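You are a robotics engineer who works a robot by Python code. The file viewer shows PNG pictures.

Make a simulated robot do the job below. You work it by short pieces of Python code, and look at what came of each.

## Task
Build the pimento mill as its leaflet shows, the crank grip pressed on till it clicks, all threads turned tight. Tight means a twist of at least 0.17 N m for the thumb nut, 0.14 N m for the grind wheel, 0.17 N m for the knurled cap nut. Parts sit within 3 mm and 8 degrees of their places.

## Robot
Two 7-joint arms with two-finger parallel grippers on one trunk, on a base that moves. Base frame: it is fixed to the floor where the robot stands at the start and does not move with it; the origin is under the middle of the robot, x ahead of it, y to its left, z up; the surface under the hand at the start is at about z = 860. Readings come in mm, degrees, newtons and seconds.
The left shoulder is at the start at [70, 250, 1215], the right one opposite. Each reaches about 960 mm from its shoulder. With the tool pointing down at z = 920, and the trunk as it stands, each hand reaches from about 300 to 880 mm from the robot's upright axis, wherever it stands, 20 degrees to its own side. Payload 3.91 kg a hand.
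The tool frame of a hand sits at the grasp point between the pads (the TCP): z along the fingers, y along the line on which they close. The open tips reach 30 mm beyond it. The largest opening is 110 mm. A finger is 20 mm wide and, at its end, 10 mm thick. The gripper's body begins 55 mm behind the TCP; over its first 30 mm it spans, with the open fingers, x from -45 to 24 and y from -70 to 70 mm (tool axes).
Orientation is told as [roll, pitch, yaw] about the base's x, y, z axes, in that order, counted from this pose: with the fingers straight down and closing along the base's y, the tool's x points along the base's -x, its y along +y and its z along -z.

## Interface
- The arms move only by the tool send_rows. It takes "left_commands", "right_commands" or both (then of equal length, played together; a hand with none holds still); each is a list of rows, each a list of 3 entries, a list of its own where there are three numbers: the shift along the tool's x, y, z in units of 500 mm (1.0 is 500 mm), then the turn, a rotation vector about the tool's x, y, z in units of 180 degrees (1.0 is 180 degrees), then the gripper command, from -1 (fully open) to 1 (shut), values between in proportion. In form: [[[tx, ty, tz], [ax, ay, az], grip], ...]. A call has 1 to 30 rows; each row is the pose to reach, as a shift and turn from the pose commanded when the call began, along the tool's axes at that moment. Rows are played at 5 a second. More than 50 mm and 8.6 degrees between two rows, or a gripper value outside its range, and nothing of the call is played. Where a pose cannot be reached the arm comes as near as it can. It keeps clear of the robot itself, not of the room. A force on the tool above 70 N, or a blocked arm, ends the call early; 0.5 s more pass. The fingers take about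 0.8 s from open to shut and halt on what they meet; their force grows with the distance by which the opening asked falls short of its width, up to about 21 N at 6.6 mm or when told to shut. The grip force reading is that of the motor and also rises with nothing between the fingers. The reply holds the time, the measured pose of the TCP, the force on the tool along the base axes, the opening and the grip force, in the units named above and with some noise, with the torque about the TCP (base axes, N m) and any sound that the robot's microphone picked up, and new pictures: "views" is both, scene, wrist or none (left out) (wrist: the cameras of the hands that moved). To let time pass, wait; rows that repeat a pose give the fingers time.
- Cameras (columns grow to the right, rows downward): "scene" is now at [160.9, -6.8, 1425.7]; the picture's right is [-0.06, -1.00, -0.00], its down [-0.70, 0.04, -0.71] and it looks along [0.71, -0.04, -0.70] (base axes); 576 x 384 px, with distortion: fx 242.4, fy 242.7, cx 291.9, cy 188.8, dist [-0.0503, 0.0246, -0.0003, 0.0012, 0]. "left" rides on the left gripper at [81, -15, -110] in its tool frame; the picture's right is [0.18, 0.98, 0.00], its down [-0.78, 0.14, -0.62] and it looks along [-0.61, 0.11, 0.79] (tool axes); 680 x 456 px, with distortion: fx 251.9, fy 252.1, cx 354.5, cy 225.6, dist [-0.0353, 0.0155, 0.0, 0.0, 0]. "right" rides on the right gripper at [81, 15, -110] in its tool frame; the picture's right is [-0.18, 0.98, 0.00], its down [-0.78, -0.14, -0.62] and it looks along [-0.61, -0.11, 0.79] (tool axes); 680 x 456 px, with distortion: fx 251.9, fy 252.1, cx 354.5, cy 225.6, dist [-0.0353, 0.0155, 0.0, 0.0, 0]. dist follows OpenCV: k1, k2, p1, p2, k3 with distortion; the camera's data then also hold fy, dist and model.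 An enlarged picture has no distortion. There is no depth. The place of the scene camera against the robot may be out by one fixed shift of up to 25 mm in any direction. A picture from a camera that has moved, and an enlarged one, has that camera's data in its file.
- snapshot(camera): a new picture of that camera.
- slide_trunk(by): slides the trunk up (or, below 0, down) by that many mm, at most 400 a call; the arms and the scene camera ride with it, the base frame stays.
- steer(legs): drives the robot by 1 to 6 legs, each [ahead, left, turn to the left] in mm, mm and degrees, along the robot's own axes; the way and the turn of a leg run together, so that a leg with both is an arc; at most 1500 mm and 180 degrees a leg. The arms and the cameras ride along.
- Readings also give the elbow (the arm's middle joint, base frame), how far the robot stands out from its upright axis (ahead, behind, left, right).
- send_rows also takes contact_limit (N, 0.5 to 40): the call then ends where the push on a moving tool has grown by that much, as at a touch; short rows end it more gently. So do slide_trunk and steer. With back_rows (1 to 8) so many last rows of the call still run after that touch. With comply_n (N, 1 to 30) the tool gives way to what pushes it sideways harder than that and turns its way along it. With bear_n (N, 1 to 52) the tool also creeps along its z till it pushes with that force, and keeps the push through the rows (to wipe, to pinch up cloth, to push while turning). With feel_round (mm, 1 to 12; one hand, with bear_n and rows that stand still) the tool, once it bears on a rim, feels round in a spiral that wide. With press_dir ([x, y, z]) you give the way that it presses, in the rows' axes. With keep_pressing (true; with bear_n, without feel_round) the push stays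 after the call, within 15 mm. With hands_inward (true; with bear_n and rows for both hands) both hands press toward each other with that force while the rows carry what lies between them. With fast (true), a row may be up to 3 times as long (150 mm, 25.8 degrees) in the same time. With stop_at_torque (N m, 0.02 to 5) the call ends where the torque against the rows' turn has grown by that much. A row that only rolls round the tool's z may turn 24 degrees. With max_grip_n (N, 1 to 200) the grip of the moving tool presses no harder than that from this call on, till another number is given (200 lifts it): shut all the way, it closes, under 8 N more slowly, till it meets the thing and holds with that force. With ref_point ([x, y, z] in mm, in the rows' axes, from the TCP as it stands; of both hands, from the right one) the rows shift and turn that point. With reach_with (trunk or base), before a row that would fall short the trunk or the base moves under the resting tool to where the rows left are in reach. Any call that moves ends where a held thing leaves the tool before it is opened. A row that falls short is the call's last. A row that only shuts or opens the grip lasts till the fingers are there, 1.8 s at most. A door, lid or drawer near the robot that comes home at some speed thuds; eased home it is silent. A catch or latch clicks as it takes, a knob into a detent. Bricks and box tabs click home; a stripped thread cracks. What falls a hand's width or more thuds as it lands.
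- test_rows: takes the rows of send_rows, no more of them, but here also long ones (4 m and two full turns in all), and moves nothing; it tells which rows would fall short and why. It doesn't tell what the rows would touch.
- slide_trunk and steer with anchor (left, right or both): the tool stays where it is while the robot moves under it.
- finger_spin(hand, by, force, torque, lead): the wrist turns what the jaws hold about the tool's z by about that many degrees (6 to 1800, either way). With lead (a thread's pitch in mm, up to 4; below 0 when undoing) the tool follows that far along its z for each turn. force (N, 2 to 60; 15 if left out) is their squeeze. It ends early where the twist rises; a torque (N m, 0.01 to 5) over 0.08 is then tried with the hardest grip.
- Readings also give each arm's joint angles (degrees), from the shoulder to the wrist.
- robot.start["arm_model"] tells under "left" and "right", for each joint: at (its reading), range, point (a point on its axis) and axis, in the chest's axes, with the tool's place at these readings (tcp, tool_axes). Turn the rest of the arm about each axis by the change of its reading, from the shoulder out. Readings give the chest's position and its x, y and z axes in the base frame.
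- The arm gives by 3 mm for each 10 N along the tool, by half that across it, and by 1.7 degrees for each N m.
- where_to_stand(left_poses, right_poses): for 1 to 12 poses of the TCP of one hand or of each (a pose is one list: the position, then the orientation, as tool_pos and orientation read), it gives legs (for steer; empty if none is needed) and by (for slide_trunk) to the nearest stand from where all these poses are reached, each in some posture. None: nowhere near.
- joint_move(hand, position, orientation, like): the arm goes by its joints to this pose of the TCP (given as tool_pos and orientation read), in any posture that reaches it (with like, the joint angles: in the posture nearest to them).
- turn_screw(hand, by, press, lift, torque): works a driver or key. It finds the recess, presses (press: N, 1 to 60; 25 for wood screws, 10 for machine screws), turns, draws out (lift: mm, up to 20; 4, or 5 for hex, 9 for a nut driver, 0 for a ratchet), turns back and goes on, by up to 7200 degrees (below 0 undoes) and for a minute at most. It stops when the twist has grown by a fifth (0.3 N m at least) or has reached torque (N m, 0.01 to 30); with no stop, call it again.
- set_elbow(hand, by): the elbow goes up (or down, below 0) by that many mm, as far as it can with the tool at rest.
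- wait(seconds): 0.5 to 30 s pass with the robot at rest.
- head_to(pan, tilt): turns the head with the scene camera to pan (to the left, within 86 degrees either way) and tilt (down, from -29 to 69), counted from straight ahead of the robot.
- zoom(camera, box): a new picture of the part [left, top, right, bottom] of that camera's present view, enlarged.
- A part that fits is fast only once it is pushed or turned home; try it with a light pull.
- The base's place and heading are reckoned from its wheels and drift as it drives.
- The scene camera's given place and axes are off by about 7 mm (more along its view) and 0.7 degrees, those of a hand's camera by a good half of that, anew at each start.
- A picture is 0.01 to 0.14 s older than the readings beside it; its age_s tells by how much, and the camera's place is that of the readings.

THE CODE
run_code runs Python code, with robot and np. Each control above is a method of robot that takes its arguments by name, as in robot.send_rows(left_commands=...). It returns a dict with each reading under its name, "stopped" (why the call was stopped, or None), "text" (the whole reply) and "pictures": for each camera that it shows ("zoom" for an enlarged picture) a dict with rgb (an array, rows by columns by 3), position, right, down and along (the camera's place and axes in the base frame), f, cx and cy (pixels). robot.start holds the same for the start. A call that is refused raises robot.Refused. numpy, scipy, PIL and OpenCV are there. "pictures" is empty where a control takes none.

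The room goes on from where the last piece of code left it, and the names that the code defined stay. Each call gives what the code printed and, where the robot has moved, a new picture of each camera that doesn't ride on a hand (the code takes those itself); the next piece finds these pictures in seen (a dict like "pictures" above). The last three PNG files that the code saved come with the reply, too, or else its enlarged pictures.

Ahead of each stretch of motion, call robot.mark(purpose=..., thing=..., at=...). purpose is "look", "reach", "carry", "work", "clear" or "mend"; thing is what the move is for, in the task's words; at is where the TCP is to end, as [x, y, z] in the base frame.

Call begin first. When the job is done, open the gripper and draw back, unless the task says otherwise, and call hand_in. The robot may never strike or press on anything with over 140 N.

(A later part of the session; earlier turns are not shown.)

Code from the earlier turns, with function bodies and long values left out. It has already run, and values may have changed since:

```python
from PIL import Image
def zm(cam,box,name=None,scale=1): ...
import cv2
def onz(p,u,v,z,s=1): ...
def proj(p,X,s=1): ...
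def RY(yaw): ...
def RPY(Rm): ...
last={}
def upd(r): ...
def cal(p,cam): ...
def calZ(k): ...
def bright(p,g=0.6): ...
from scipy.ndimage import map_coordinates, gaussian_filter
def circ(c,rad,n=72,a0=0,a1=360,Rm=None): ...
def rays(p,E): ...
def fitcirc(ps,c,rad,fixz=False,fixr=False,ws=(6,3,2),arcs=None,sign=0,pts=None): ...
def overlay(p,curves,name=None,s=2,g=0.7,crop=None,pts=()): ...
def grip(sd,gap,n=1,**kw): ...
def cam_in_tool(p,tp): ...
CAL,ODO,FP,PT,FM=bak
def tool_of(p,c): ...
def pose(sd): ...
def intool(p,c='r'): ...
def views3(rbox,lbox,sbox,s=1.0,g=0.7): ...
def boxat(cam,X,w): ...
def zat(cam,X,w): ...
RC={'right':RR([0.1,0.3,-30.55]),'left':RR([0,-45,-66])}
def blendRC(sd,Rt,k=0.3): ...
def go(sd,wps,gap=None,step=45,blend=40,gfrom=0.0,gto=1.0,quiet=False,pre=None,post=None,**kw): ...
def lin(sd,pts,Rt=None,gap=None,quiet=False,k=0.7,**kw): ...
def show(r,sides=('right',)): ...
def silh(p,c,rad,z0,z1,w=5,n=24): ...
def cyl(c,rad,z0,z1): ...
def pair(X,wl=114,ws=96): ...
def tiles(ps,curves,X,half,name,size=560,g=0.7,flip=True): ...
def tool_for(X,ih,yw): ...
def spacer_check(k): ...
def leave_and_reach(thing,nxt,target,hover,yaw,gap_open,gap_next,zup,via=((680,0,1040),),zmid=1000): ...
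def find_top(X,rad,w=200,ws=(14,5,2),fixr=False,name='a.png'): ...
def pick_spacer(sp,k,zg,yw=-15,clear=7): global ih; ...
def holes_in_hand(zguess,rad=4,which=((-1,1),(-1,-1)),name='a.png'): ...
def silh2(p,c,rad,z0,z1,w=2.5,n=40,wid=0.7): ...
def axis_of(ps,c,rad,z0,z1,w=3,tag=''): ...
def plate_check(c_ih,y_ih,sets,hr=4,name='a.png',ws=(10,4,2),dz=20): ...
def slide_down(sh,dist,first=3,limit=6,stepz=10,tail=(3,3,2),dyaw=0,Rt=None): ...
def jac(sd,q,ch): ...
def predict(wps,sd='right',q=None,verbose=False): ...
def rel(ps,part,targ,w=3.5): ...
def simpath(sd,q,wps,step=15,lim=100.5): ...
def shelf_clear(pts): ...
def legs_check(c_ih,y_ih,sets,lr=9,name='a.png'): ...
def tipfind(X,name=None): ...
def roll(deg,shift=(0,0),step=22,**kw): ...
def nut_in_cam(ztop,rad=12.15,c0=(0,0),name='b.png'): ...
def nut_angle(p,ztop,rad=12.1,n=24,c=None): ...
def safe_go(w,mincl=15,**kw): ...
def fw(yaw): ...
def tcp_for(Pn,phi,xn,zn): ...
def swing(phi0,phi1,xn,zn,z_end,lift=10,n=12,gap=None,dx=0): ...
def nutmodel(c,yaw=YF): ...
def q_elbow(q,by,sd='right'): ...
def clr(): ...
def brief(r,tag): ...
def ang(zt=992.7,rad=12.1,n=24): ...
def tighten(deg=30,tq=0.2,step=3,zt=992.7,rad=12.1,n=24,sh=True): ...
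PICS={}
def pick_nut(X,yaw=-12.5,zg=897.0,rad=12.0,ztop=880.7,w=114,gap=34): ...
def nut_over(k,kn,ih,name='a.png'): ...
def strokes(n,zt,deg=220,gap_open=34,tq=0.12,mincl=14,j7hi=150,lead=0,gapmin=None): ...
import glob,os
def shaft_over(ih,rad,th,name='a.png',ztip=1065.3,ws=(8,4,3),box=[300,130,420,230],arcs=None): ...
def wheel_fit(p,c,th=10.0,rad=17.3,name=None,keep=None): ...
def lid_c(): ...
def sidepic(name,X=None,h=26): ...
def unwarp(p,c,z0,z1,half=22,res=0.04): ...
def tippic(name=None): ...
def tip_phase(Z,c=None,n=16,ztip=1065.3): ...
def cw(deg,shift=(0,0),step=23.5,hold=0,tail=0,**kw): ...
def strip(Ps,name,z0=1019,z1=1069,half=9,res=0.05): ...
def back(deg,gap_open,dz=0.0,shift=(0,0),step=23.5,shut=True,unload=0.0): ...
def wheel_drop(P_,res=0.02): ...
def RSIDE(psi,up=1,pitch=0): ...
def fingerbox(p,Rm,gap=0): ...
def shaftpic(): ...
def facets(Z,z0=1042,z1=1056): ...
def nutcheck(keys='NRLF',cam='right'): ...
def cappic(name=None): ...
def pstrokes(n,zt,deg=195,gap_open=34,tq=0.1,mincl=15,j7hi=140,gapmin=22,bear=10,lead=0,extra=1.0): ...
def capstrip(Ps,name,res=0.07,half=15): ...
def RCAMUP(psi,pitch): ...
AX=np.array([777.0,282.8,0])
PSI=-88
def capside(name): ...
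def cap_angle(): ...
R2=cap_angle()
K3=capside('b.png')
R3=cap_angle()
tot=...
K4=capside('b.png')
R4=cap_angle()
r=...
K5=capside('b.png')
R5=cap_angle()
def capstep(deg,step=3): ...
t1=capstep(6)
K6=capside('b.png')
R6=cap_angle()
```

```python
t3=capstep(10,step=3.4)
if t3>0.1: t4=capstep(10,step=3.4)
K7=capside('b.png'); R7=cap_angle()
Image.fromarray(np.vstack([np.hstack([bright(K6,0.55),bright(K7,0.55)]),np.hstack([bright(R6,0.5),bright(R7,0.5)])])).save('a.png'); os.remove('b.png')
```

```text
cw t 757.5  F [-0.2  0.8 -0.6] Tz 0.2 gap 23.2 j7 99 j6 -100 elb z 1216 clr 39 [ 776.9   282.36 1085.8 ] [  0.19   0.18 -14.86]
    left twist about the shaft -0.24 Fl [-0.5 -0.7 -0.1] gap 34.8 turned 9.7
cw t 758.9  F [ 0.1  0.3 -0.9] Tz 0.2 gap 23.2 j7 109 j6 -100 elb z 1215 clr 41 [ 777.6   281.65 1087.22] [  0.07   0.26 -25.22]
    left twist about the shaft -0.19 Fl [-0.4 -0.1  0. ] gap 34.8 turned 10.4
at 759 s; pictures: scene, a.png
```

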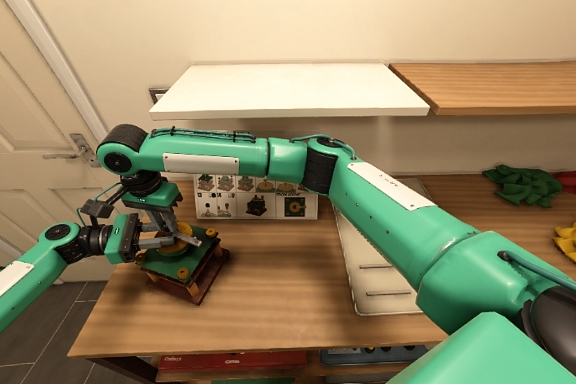

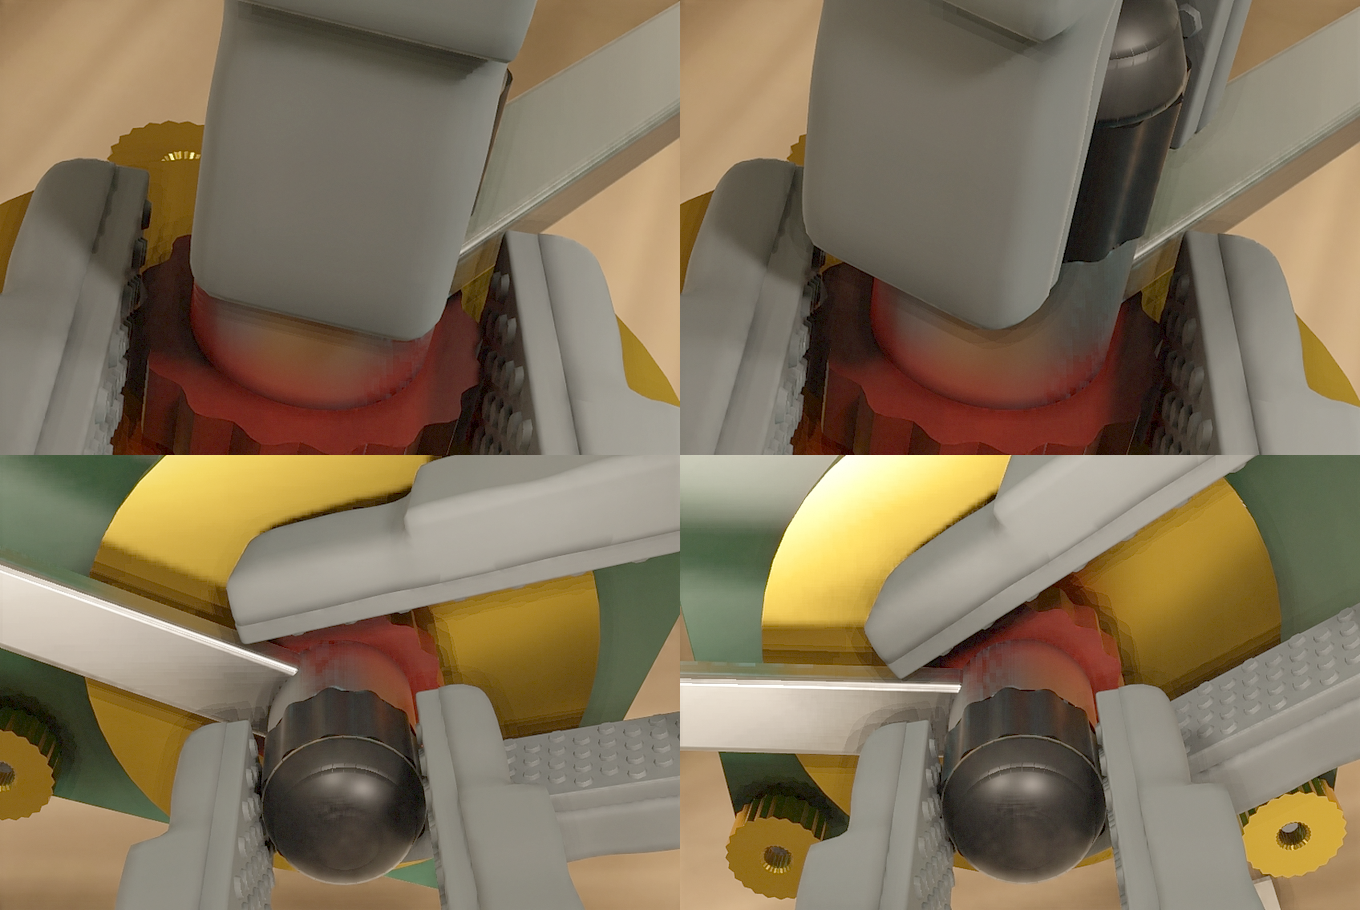

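```python
def topview(p,z,half=62,res=0.1,cam='right',c=None):
    q=cal(p,cam) if cam else p; c=AX if c is None else c; s=np.arange(-half,half,res)
    X=np.stack(np.meshgrid(s,-s),-1); X=np.concatenate([X+c[:2],np.full(X.shape[:2]+(1,),z)],-1)
    U=proj(q,X.reshape(-1,3)).reshape(len(s),len(s),2).astype(np.float32)
    return cv2.remap(bright(q,0.55),U[...,0],U[...,1],cv2.INTER_CUBIC)
def shift_between(Pa,Pb,box):
    x0,y0,x1,y1=box; a=cv2.cvtColor(Pa['rgb'],cv2.COLOR_RGB2GRAY).astype(np.float32); b=cv2.cvtColor(Pb['rgb'],cv2.COLOR_RGB2GRAY).astype(np.float32)
    m=cv2.matchTemplate(b[max(0,y0-20):y1+20,max(0,x0-20):x1+20],a[y0:y1,x0:x1],cv2.TM_CCOEFF_NORMED); _,mx,_,loc=cv2.minMaxLoc(m); return (loc[0]+max(0,x0-20)-x0,loc[1]+max(0,y0-20)-y0,round(mx,2))
def arm_edge(P_):
    """upper-left edge of the crank's arm in the left camera's pictures, as base-frame line at the arm's top"""
    im=gaussian_filter(P_['rgb'].astype(float),(1,1,0)); sat=im[...,0]-im[...,2]; pts=[]
    for x in range(600,676,4):
        col=sat[:150,x]; d=np.gradient(col); j=np.argmin(d[2:-2])+2
        if d[j]<-1.5: wv=np.clip(-d[j-2:j+3],0,None); pts.append((x,(np.arange(j-2,j+3)*wv).sum()/wv.sum()))
    X=np.array([onz(P_,u,v,1041.0) for u,v in pts]); m=np.median(X,0)-AX
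    return len(pts),round(np.degrees(np.arctan2(m[1],m[0]))%360,2),round(np.hypot(m[0],m[1]),1)
for nme in ('K0','K3','K5','K6','K7'):
    try: print(nme,arm_edge(globals()[nme]))
    except Exception as e: print(nme,e)
ims=[topview(R_,1043.3,res=0.2) for R_ in(R2,R3,R4,R7)]
for im in ims: cv2.line(im,(310,310),(int(310+400*np.cos(np.radians(233))),int(310-400*np.sin(np.radians(233)))),(0,255,255),1)
Image.fromarray(np.vstack([np.hstack(ims[:2]),np.hstack(ims[2:])])).save('a.png')
```

```text
K0 (19, np.float64(240.26), np.float64(69.2))
K3 (17, np.float64(240.86), np.float64(71.1))
K5 (19, np.float64(240.46), np.float64(70.6))
K6 (19, np.float64(240.13), np.float64(70.2))
K7 (19, np.float64(239.74), np.float64(69.1))
at 759 s; pictures: a.png
```

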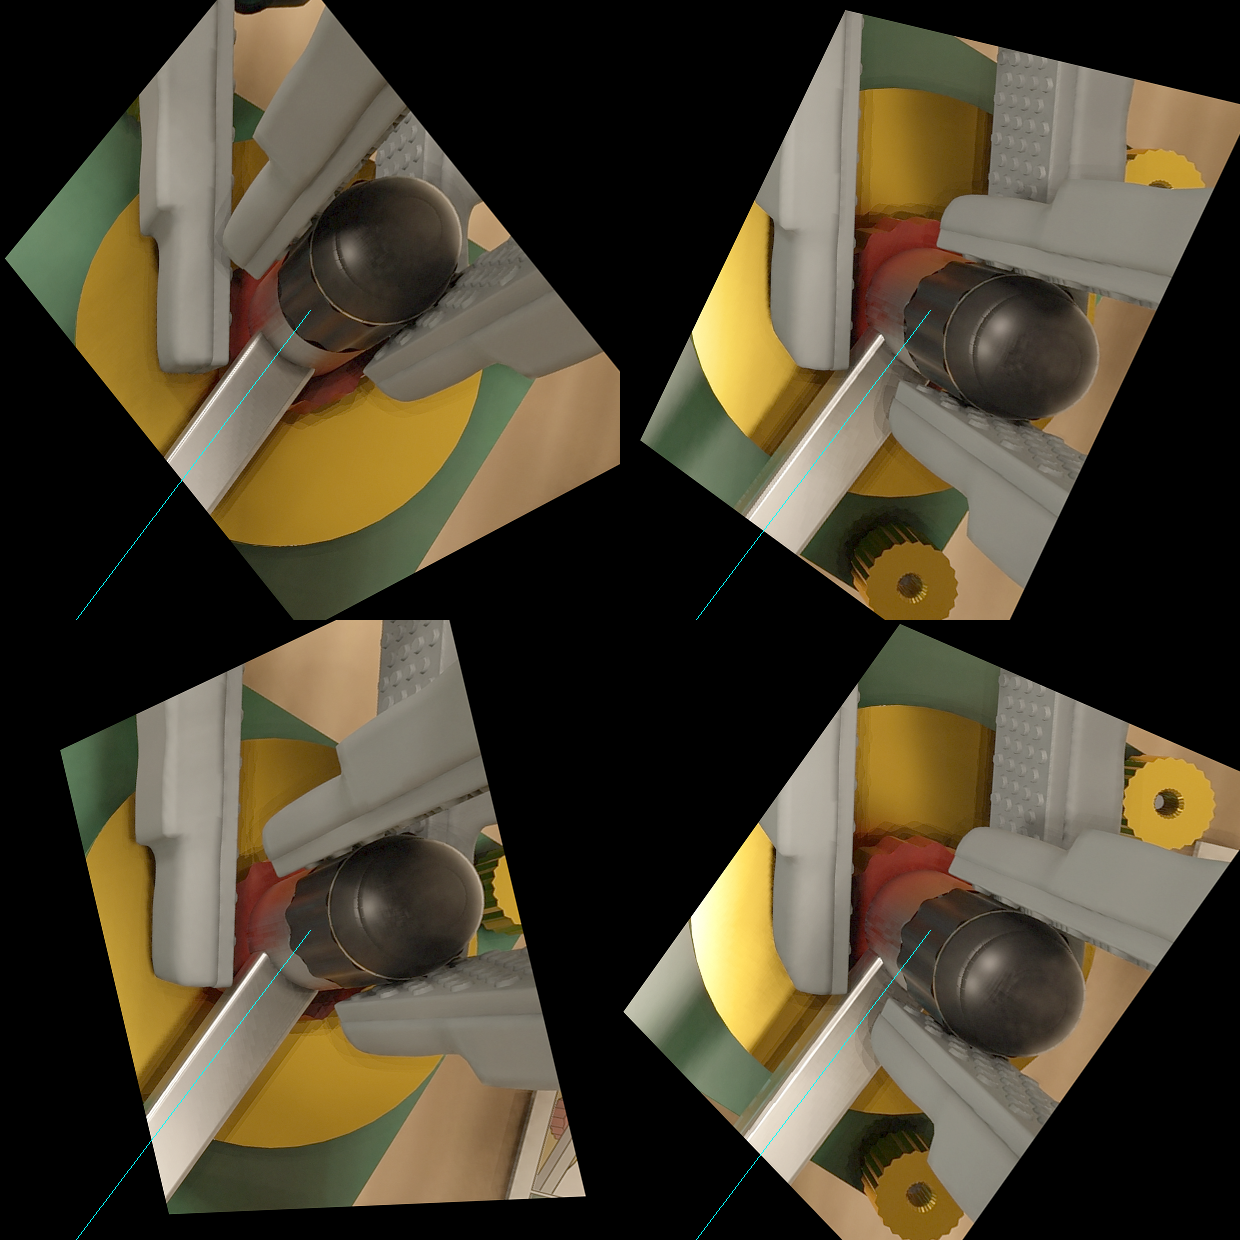

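```python
robot.mark(purpose='work',thing='crank (try whether it is fast)',at=[777,283,1087])
r=grip('left',39); show(r)
Ka=capside('a.png'); Ra=cap_angle()
r=cw(18,step=2,stop_at_torque=0.1); brief(r,'cw'); show(r,('left',))
Kb=capside('b.png'); Rb=cap_angle()
Image.fromarray(np.vstack([np.hstack([bright(Ka,0.55),bright(Kb,0.55)]),np.hstack([topview(R_,1043.3,half=51,res=0.15) for R_ in(Ra,Rb)])[100:]])).save('a.png'); os.remove('b.png')
```

```text
t 759.4 stopped: 
  left [ 777.1  303.4 1038.6] F [ 0.3  0.3 -0.1] T [-0.02  0.03 -0.01] gap 38.9 0.1 q [ 56  32 -65  77 141 -65  92] elb [ 421  616 1100]
  >> stops so far: 1
t 759.4 stopped: 
  right [ 777.3  283.3 1084.8] F [ 0.7 -0.5 -0.1] T [ 0.02 -0.02 -0.02] gap 23.2 20.8 q [  78   10  -75   82   76 -100  110] elb [ 714  -82 1214]
  >> stops so far: 1
cw t 761.3 stopped in row 7 (right hand): the torque grew by the amount F [1.  0.5 0.6] Tz 0.05 gap 23.2 j7 121 j6 -101 elb z 1208 clr 45 [ 776.02  281.7  1088.17] [ -0.12   0.12 -37.03]
t 761.3 stopped: stopped in row 7 (right hand): the torque grew by the amount asked; the commanded pose is now the measured one
  left [ 776.2  306.3 1038.7] F [0.4 1.2 0.2] T [-0.02  0.02  0.01] gap 39.0 0.8 q [ 56  32 -65  77 141 -65  92] elb [ 419  621 1100]
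  >> stops so far: 1
at 761 s; pictures: scene, a.png
```

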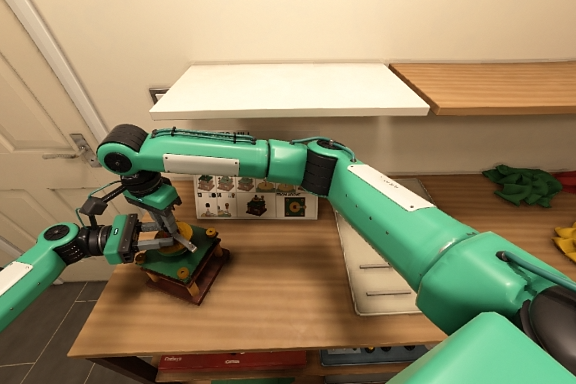

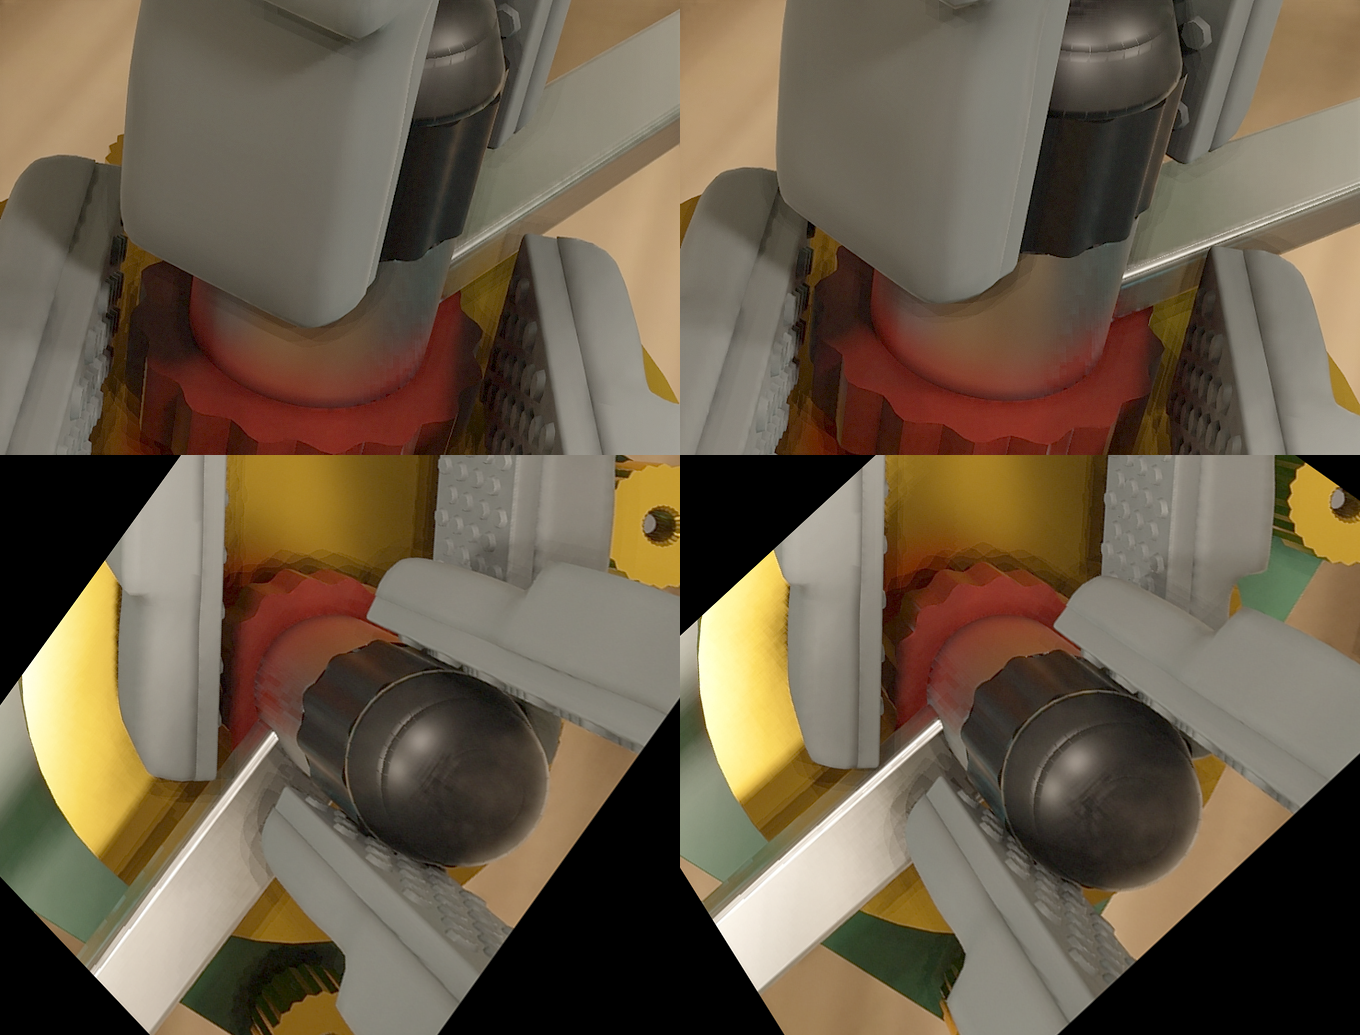

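```python
robot.mark(purpose='work',thing='knurled cap nut (check that the grind wheel did not give way)',at=[777,283,1087])
r=cw(-11.8,step=6); r=grip('left',None); show(r)
PROF=[]; CAPA=1448.5
def capstep(deg,step=4,tail=2,**kw):
    global CAPA
    y0=RPY(pose('right')[1])[2]; F=np.array(last['right_ft_force'])
    r=cw(deg,shift=np.clip(0.1*F[:2],-0.5,0.5),step=step,tail=tail,**kw); Fl=np.array(r['left_ft_force']); rr=AX-np.array(r['left_tool_pos']); tl=r['left_ft_torque'][2]-np.cross(rr*1e-3,Fl)[2]
    CAPA+=(y0-RPY(RC['right'])[2]+180)%360-180; t=(r['right_ft_torque'][2]-tl)/2; PROF.append((CAPA,t))
    print('angle %.0f twist %.3f (right %.2f left %.2f) gaps'%(CAPA,t,r['right_ft_torque'][2],-tl),r['right_finger_gap'],r['left_finger_gap'],'Fz',r['right_ft_force'][2],Fl[2],'clr %.0f'%clr(),(r['stopped'] or '')[:40])
    ex=[l for l in r['text'].split('\n') if 'sound' in l or 'crack' in l or 'click' in l]
    if ex: print(ex)
    return t
for d in (-3,-9,-9,-9,-9,-9,-9,-9):
    t=capstep(d,step=4.5)
    if abs(t)<0.025 and d<-5: break
Kc=capside('a.png')
```

```text
t 762.6 stopped: 
  left [ 776.3  304.8 1037.7] F [ 1.1 -0.7 -0.2] T [-0.02 -0.01 -0.01] gap 34.8 20.7 q [ 56  32 -65  77 141 -65  92] elb [ 419  620 1100]
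  >> stops so far: 1
t 762.6 stopped: 
  right [ 776.3  282.9 1083.6] F [-1.3  0.  -0.1] T [0.08 0.02 0.06] gap 23.2 20.8 q [  78   10  -74   82   76 -101  109] elb [ 717  -79 1214]
  >> stops so far: 1
angle 1446 twist -0.116 (right -0.13 left -0.10) gaps 23.2 34.7 Fz 0.5 1.1 clr 43 
angle 1437 twist -0.180 (right -0.17 left -0.19) gaps 23.2 34.0 Fz 0.3 1.0 clr 42 
angle 1428 twist -0.182 (right -0.19 left -0.17) gaps 23.2 34.0 Fz -0.7 -0.1 clr 41 
angle 1419 twist -0.166 (right -0.16 left -0.17) gaps 23.2 34.0 Fz -0.4 0.0 clr 37 
angle 1410 twist -0.112 (right -0.12 left -0.10) gaps 23.2 34.0 Fz -0.2 -0.3 clr 36 
angle 1401 twist -0.086 (right -0.09 left -0.08) gaps 23.2 34.0 Fz -0.1 0.1 clr 34 
angle 1392 twist -0.063 (right -0.05 left -0.08) gaps 23.2 34.0 Fz -0.1 -0.5 clr 34 
angle 1383 twist -0.047 (right -0.04 left -0.05) gaps 23.2 34.0 Fz 0.2 0.0 clr 33
at 770 s; pictures: scene, a.png
```

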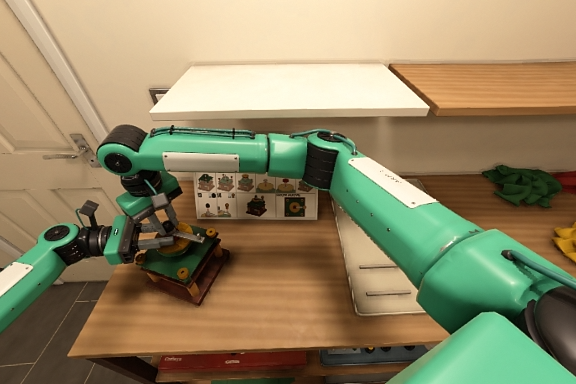

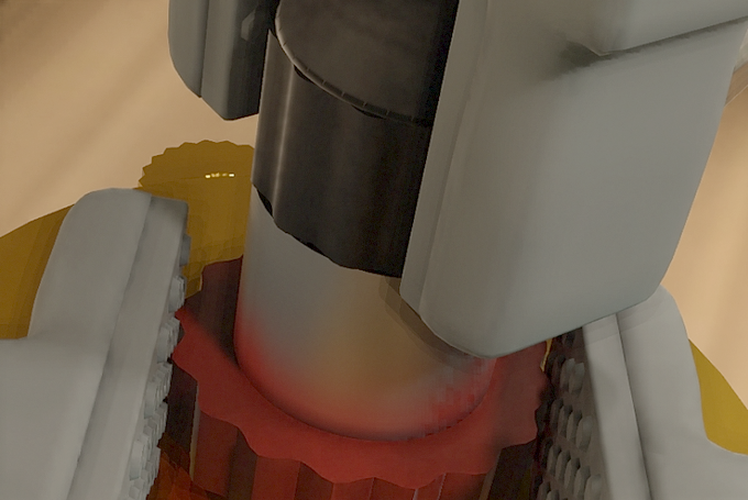

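```python
def crank_angle():
    S=cal(zat('scene',AX+[-20,-45,1045],80),'scene'); im=topview(S,1043.3,half=100,res=0.25,cam=None); return im
im=crank_angle()
for a in (230,238,246,254): cv2.line(im,(400,400),(int(400+400*np.cos(np.radians(a))),int(400-400*np.sin(np.radians(a)))),(0,255,255),1)
Image.fromarray(im[300:,100:600]).save('b.png')
ims=[topview(K_,1037.0,half=22,res=0.07,cam=None,c=AX+[1.5,-0.5,0]) for K_ in(K7,Kc)]
for im in ims:
    for a in np.arange(30,160,11.25): cv2.line(im,(int(314+230*np.cos(np.radians(a))),int(314-230*np.sin(np.radians(a)))),(int(314+290*np.cos(np.radians(a))),int(314-290*np.sin(np.radians(a)))),(0,255,255),1)
Image.fromarray(np.hstack(ims)).save('a.png')
```

```text
at 770 s; pictures: b.png, a.png
```

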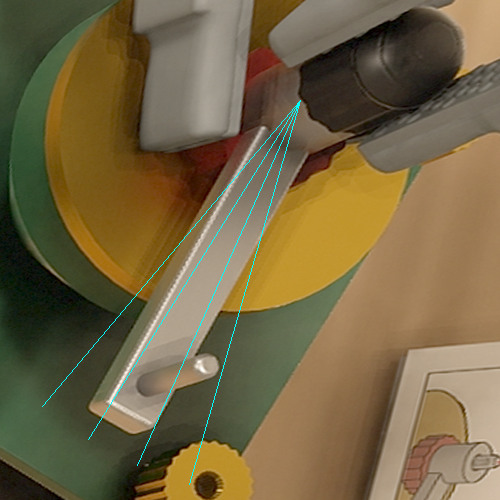

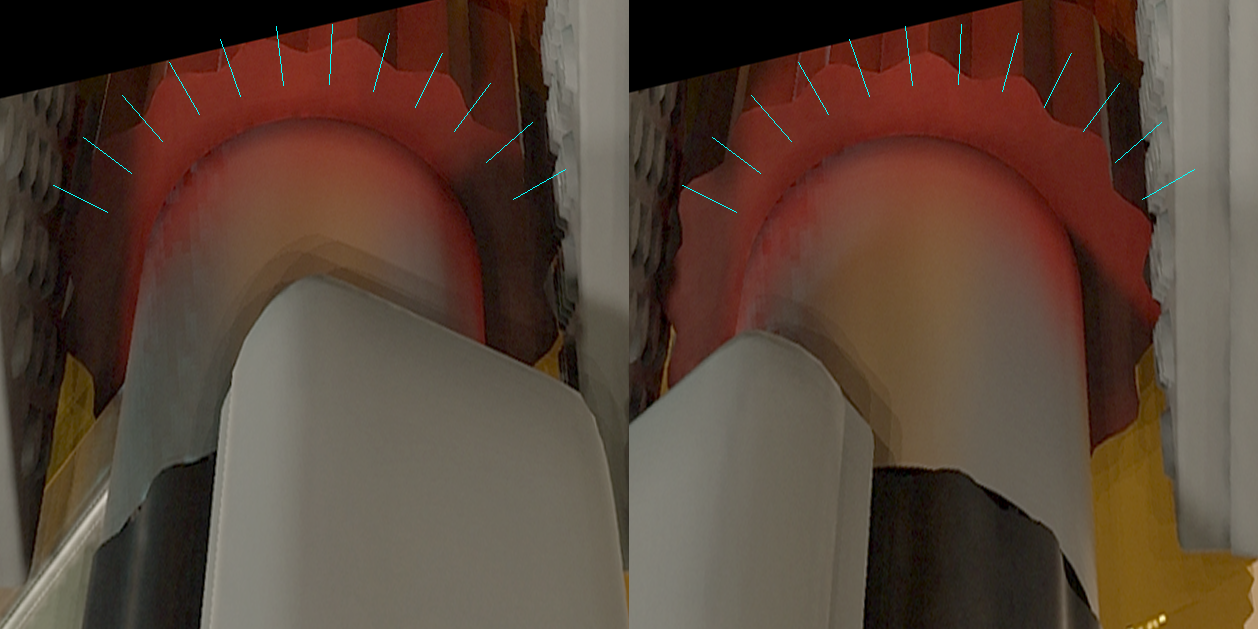

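```python
CAPA+=10; PROF=[(a+10,t) for a,t in PROF[1:]]
def twist(r):
    Fl=np.array(r['left_ft_force']); rr=AX-np.array(r['left_tool_pos']); return r['right_ft_torque'][2],-(r['left_ft_torque'][2]-np.cross(rr*1e-3,Fl)[2])
def capstep(deg,step=4,tail=1,waits=2,**kw):
    global CAPA
    y0=RPY(pose('right')[1])[2]; F=np.array(last['right_ft_force'])
    r=cw(deg,shift=np.clip(0.1*F[:2],-0.5,0.5),step=step,tail=tail,**kw); ts=[twist(r)]
    ex=[l for l in r['text'].split('\n') if 'sound' in l or 'crack' in l or 'click' in l]
    for i in range(waits): ts.append(twist(upd(robot.wait(seconds=0.5))))
    CAPA+=(y0-RPY(RC['right'])[2]+180)%360-180; t=np.mean(ts); PROF.append((CAPA,t))
    print('angle %.0f twist %.3f'%(CAPA,t),np.round(np.array(ts).T,2).tolist(),'gaps',r['right_finger_gap'],r['left_finger_gap'],'Fz',r['right_ft_force'][2],r['left_ft_force'][2],'clr %.0f'%clr(),(r['stopped'] or '')[:40],ex or '')
    return t
for d in (-13,-13,-13,-13,-13):
    t=capstep(d,step=6.5,waits=1)
Kd=capside('a.png')
```

```text
angle 1380 twist -0.026 [[-0.04, 0.0], [-0.06, -0.01]] gaps 23.2 34.0 Fz 1.2 -0.3 clr 29  
angle 1366 twist -0.046 [[-0.03, -0.05], [-0.07, -0.04]] gaps 23.2 34.0 Fz 0.3 0.7 clr 27  
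angle 1353 twist -0.001 [[0.0, 0.02], [-0.02, -0.0]] gaps 23.2 34.0 Fz -0.3 -0.1 clr 27  
angle 1341 twist -0.018 [[0.0, -0.02], [-0.04, -0.01]] gaps 23.2 34.0 Fz -0.6 1.3 clr 23  
angle 1327 twist -0.000 [[-0.01, 0.0], [0.01, -0.0]] gaps 23.2 34.0 Fz 2.2 1.0 clr 23
at 776 s; pictures: scene, a.png
```

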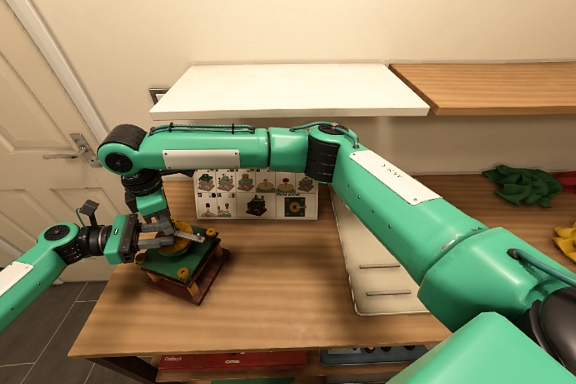

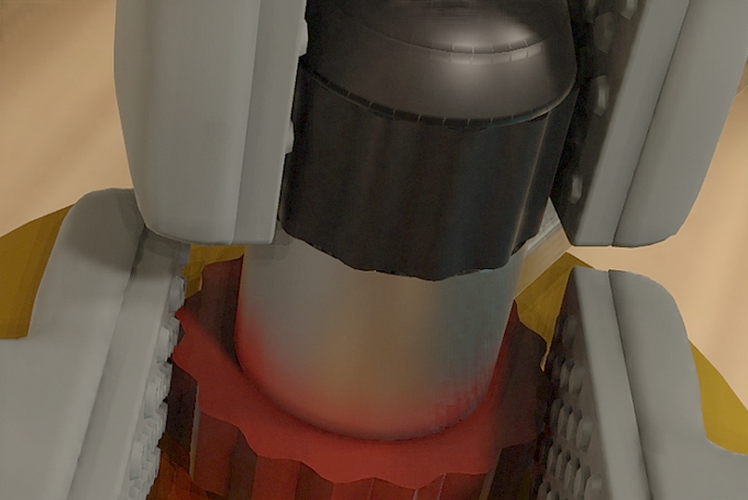

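```python
robot.mark(purpose='work',thing='knurled cap nut',at=[777,283,1087])
for d,st in ((38,10),(35,7),(30,5),(15,4)):
    t=capstep(d,step=st,waits=1)
    if last['right_finger_gap']>23.6: break
while t<0.215 and CAPA<1475 and last['right_finger_gap']<23.6:
    t=capstep(9,step=3,waits=1)
Ke=capside('b.png'); Re=cap_angle()
Image.fromarray(np.vstack([np.hstack([bright(Kd,0.55),bright(Ke,0.55)]),np.hstack([bright(R7,0.5),bright(Re,0.5)])])).save('a.png'); os.remove('b.png')
```

```text
angle 1366 twist 0.009 [[0.04, -0.02], [-0.0, 0.02]] gaps 23.2 34.0 Fz 0.9 1.7 clr 28  
angle 1400 twist 0.058 [[0.07, 0.07], [0.07, 0.03]] gaps 23.2 34.0 Fz 0.8 -0.1 clr 32  
angle 1430 twist 0.121 [[0.14, 0.09], [0.15, 0.1]] gaps 23.2 34.0 Fz -0.7 1.1 clr 38  
angle 1445 twist 0.172 [[0.22, 0.16], [0.17, 0.14]] gaps 23.2 34.0 Fz -0.4 -0.3 clr 43  
angle 1454 twist 0.229 [[0.26, 0.19], [0.27, 0.2]] gaps 23.2 34.0 Fz -0.6 0.1 clr 42
at 785 s; pictures: scene, a.png
```

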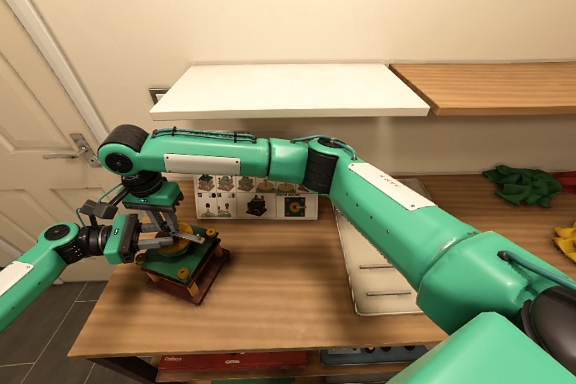

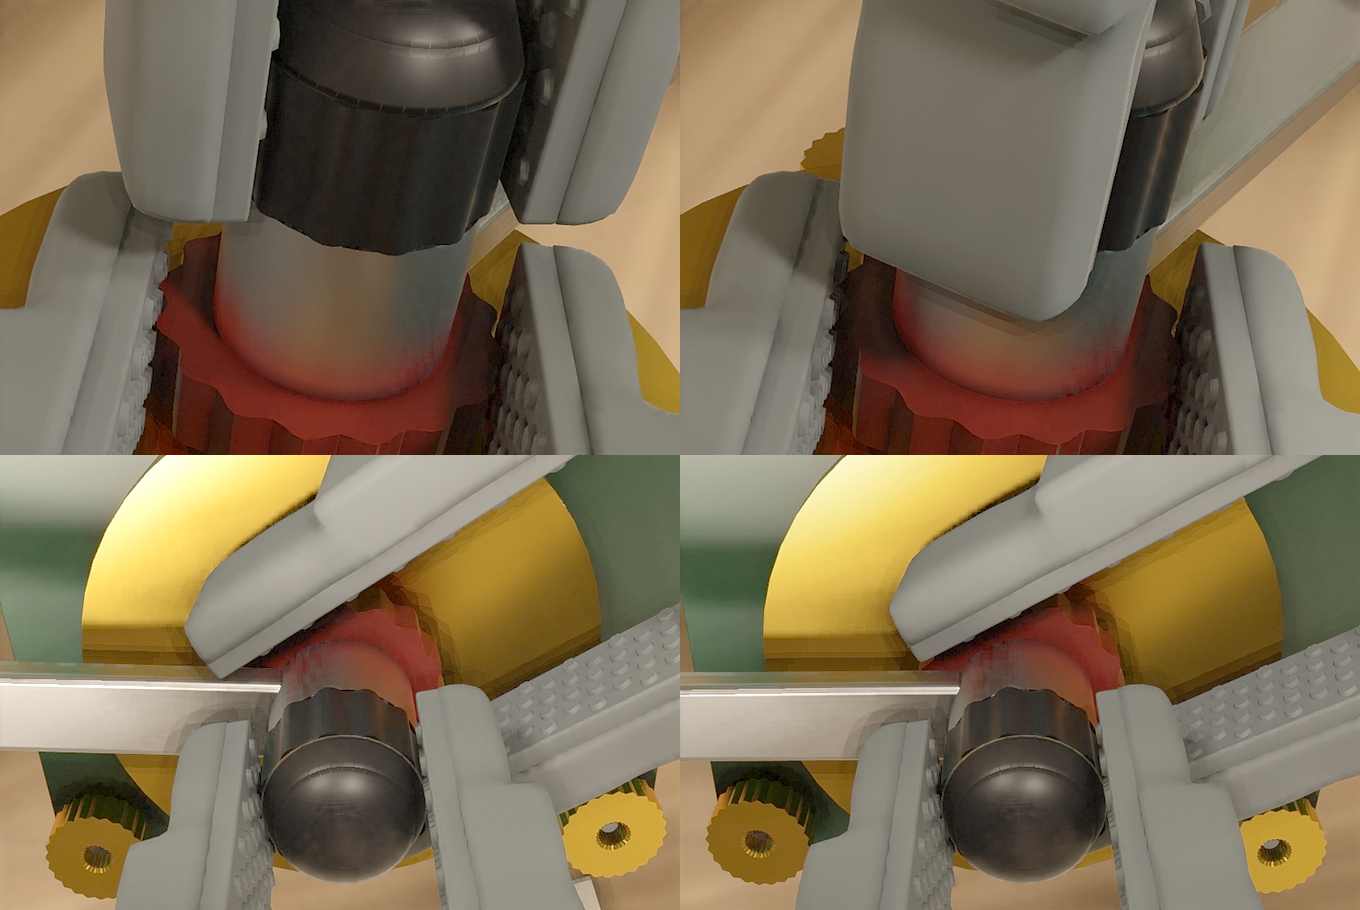

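```python
t=capstep(8,step=2.7,waits=1)
Kf=capside('b.png'); Rf=cap_angle()
Image.fromarray(np.vstack([np.hstack([bright(Ke,0.55),bright(Kf,0.55)]),np.hstack([bright(Re,0.5),bright(Rf,0.5)])])).save('a.png')
im=crank_angle()
for a in (230,238,246): cv2.line(im,(400,400),(int(400+400*np.cos(np.radians(a))),int(400-400*np.sin(np.radians(a)))),(0,255,255),1)
Image.fromarray(im[300:,100:600]).save('b.png')
```

```text
angle 1462 twist 0.241 [[0.29, 0.21], [0.24, 0.22]] gaps 23.8 34.0 Fz 0.7 0.3 clr 44
at 786 s; pictures: scene, a.png, b.png
```

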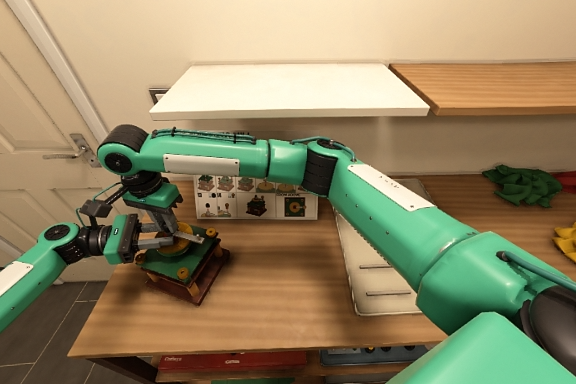

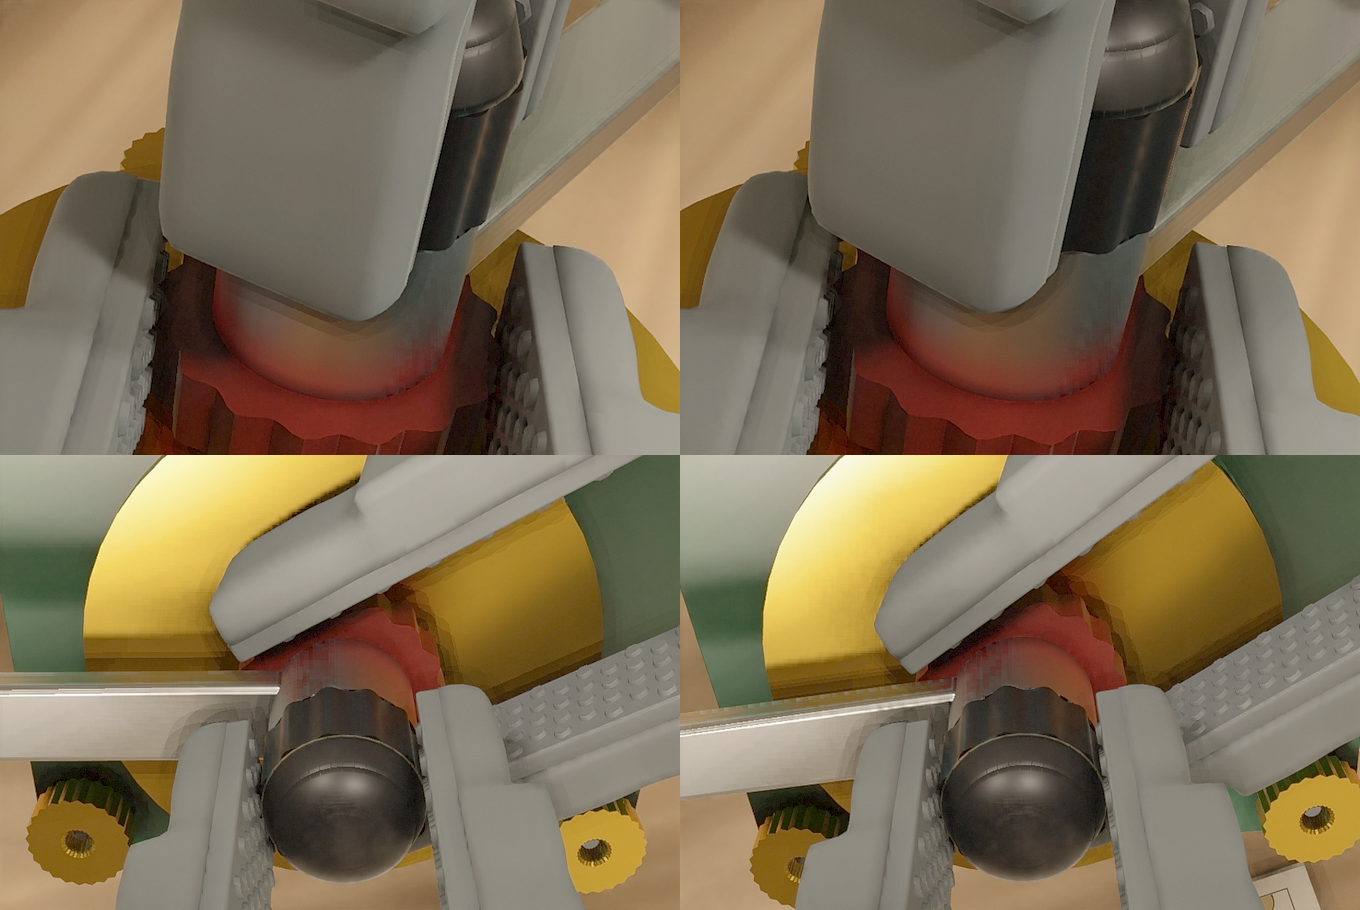

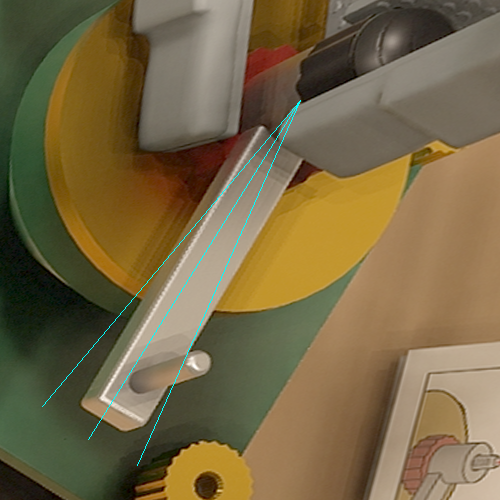

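```python
tp,tR=pose('right'); pl,Rl=pose('left')
robot.mark(purpose='clear',thing='knurled cap nut',at=[float(tp[0]),float(tp[1]),1112]); grip('right',38)
LB=pl-120*fw(PSI)+[0,0,25]
robot.mark(purpose='clear',thing='red grind wheel',at=[float(v) for v in LB]); grip('left',46)
RC['left']=Rl; r=go('left',[(pl-25*fw(PSI)+[0,0,7],None),(LB,None)],step=30,blend=10)
XN=PT['grip'].copy(); y=RPY(tR)[2]; b=-fw(y)
w=[((tp[0],tp[1],1114),None),((725,262,1114),RY(-20)),((690,170,1085),RY(-12.5)),((700,60,1030),None),((830,-200,975),None),((XN[0],XN[1],972),None),((XN[0],XN[1],952),None)]
q,cl=predict(w)
if cl>15:
    robot.mark(purpose='reach',thing='crank grip',at=[float(XN[0]),float(XN[1]),912])
    r=go('right',w,gap=52,gfrom=0.4,blend=12)
    A=cal(zat('right',XN-[0,0,12],120),'right'); S=cal(zat('scene',XN-[0,0,18],48),'scene'); Lz=cal(zat('left',XN-[0,0,18],40),'left')
    f=fitcirc([A,PICS['knob1'],PICS['knob3']],XN,8.3,ws=(20,8,4,3)); print('top flat',f); f1=fitcirc([A],f[0],f[1],fixz=True,ws=(12,6,3)); print(f1)
    tiles([A,S],[circ(*f1[:2],n=36),circ(f1[0]-[0,0,8],16.5),circ(f1[0]-[0,0,15],16.5),circ(f1[0]*[1,1,0]+[0,0,865.4],10,n=36)],f1[0]-[0,0,15],32,'a.png',size=650,g=0.6)
```

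```text
t 787.0 stopped: 
  right [ 777.2  283.4 1084.5] F [ 0.4  1.  -0.8] T [-0.02  0.03  0.  ] gap 37.9 0.1 q [  78   10  -74   82   76 -101  113] elb [ 713  -80 1209]
  >> stops so far: 1
t 787.7 stopped: 
  left [ 777.2  304.6 1038.3] F [-0.3  0.7 -0.2] T [ 0.    0.01 -0.01] gap 46.2 0.0 q [ 55  32 -65  77 141 -65  92] elb [ 419  618 1101]
  >> stops so far: 1
t 789.5 stopped: 
  left [ 771.8  424.7 1061.8] F [ 0.5  0.  -0.1] T [ 0.01 -0.01  0.01] gap 46.2 0.0 q [ 57  39 -62  70 145 -78  89] elb [ 393  653 1124]
  >> stops so far: 1
   rows 7 true [ 771.14  426.83 1064.24] [-0.31 80.14 91.24] err [-0.3   1.45  0.05]
end q [ 67.  65. -79.  75.  83. -78.  37.] elbow [ 587. -425. 1222.] min shelf clearance 18 at [ 713.  231. 1104.] elbow there [ 722. -134. 1230.] min elbow z 1202
t 794.2 stopped: 
  right [ 920.1 -291.9  949.6] F [-0.2  0.4 -1.1] T [-0.02 -0.02  0.  ] gap 51.6 0.0 q [ 66  66 -77  77  82 -78  39] elb [ 582 -430 1218]
  >> stops so far: 1
   rows 19 true [ 920.91 -291.51  951.78] [  0.01  -0.13 -12.8 ] err [-2.55 -0.58 -0.22]
top flat (array([ 924.45, -291.03,  908.33]), np.float64(9.00013353639685), 0.05, 178)
(array([ 924.38, -291.  ,  908.33]), np.float64(8.96949337297284), 0.03, 79)
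at 794 s; pictures: scene, a.png
```

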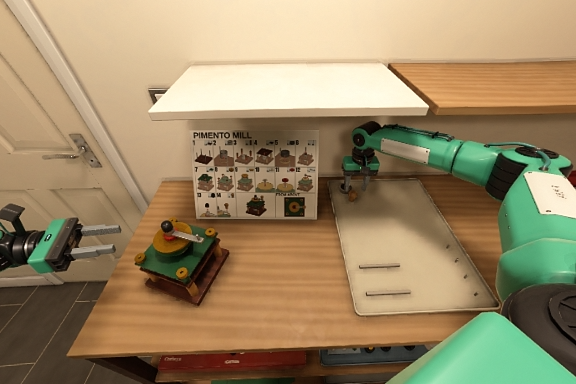

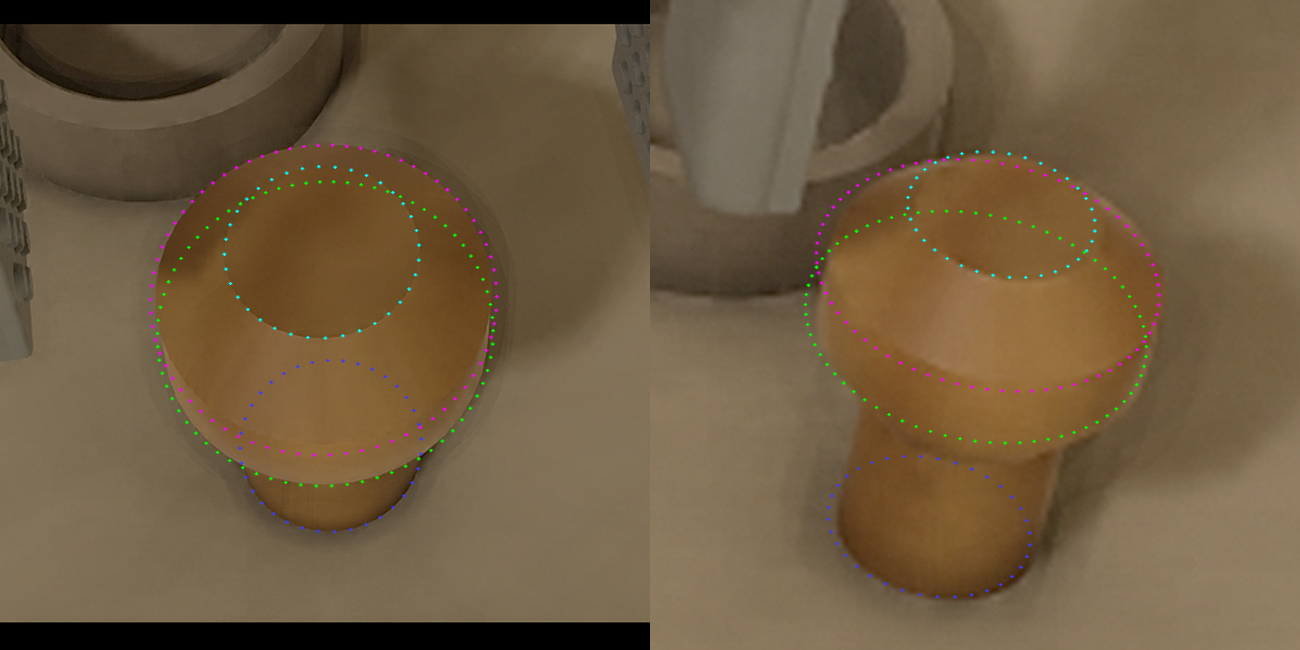

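```python
c=f1[0].copy()
r=go('right',[((c[0],c[1],938),RY(-12.5)),((c[0],c[1],900),None)],step=14,blend=5,gap=44,gto=0.5,post=(None,4))
tp,tR=pose('right'); gi=intool(zm('right',[290,150,430,260]))
g=fitcirc([gi],[0,0,908.3-tp[2]],9,fixz=True,ws=(16,8,4,3)); print('in hand',g); GHI=g[0].copy()
overlay(gi,[circ(*g[:2],n=36),circ(g[0]-[0,0,7.5],16),circ(g[0]-[0,0,43],10,n=36)],'a.png',s=1.2,g=0.6)
S=cal(zat('scene',AX+[-30,-55,1050],60),'scene'); Lz=cal(zat('left',AX+[-41,-70,1052],60),'left')
PIN=AX+81.5*fw(240); c_=axis_of([S,Lz],PIN,4,1047,1058,w=5); print('pin',c_); PIN=np.array([c_[0],c_[1],1061.5])
tiles([S,Lz],[cyl(PIN,4,1043.5,1060.5)],PIN-[0,0,9],22,'b.png',size=500,flip=False)
for yw in (-12.5,-40):
    HV=PIN+[0,0,34.6+8]
    w=[((tp[0],tp[1],950),None),((820,-190,965),None),((690,50,1030),RY(yw)),((690,140,1095),None),(HV,None)]
    _,cl=predict(w)
```

```text
t 797.0 stopped: 
  right [ 922.8 -290.3  899.1] F [ 0.3 -0.7 -0.1] T [ 0.   -0.02  0.01] gap 30.8 20.9 q [ 62  63 -78  72  82 -74  37] elb [ 591 -422 1195]
  >> stops so far: 1
   rows 10 true [ 923.59 -292.05  901.85] [  0.05   0.17 -12.76] err [-0.79 -1.05  1.85]
in hand (array([ 0.52, -0.  ,  6.45]), np.float64(9.116559559614009), 0.024, 83)
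    off 0.37 q 6.9
    off -0.91 q 5.2
pin [735.35 212.31]
end q [  81.   21.  -77.   98.   82. -100.  103.] elbow [ 721. -152. 1230.] min shelf clearance 15 at [ 735.  212. 1104.] elbow there [ 721. -152. 1230.] min elbow z 1193
end q [  81.   21.  -77.   98.   82. -100.  131.] elbow [ 721. -152. 1230.] min shelf clearance 15 at [ 735.  212. 1104.] elbow there [ 721. -152. 1230.] min elbow z 1188
at 797 s; pictures: scene, a.png, b.png
```

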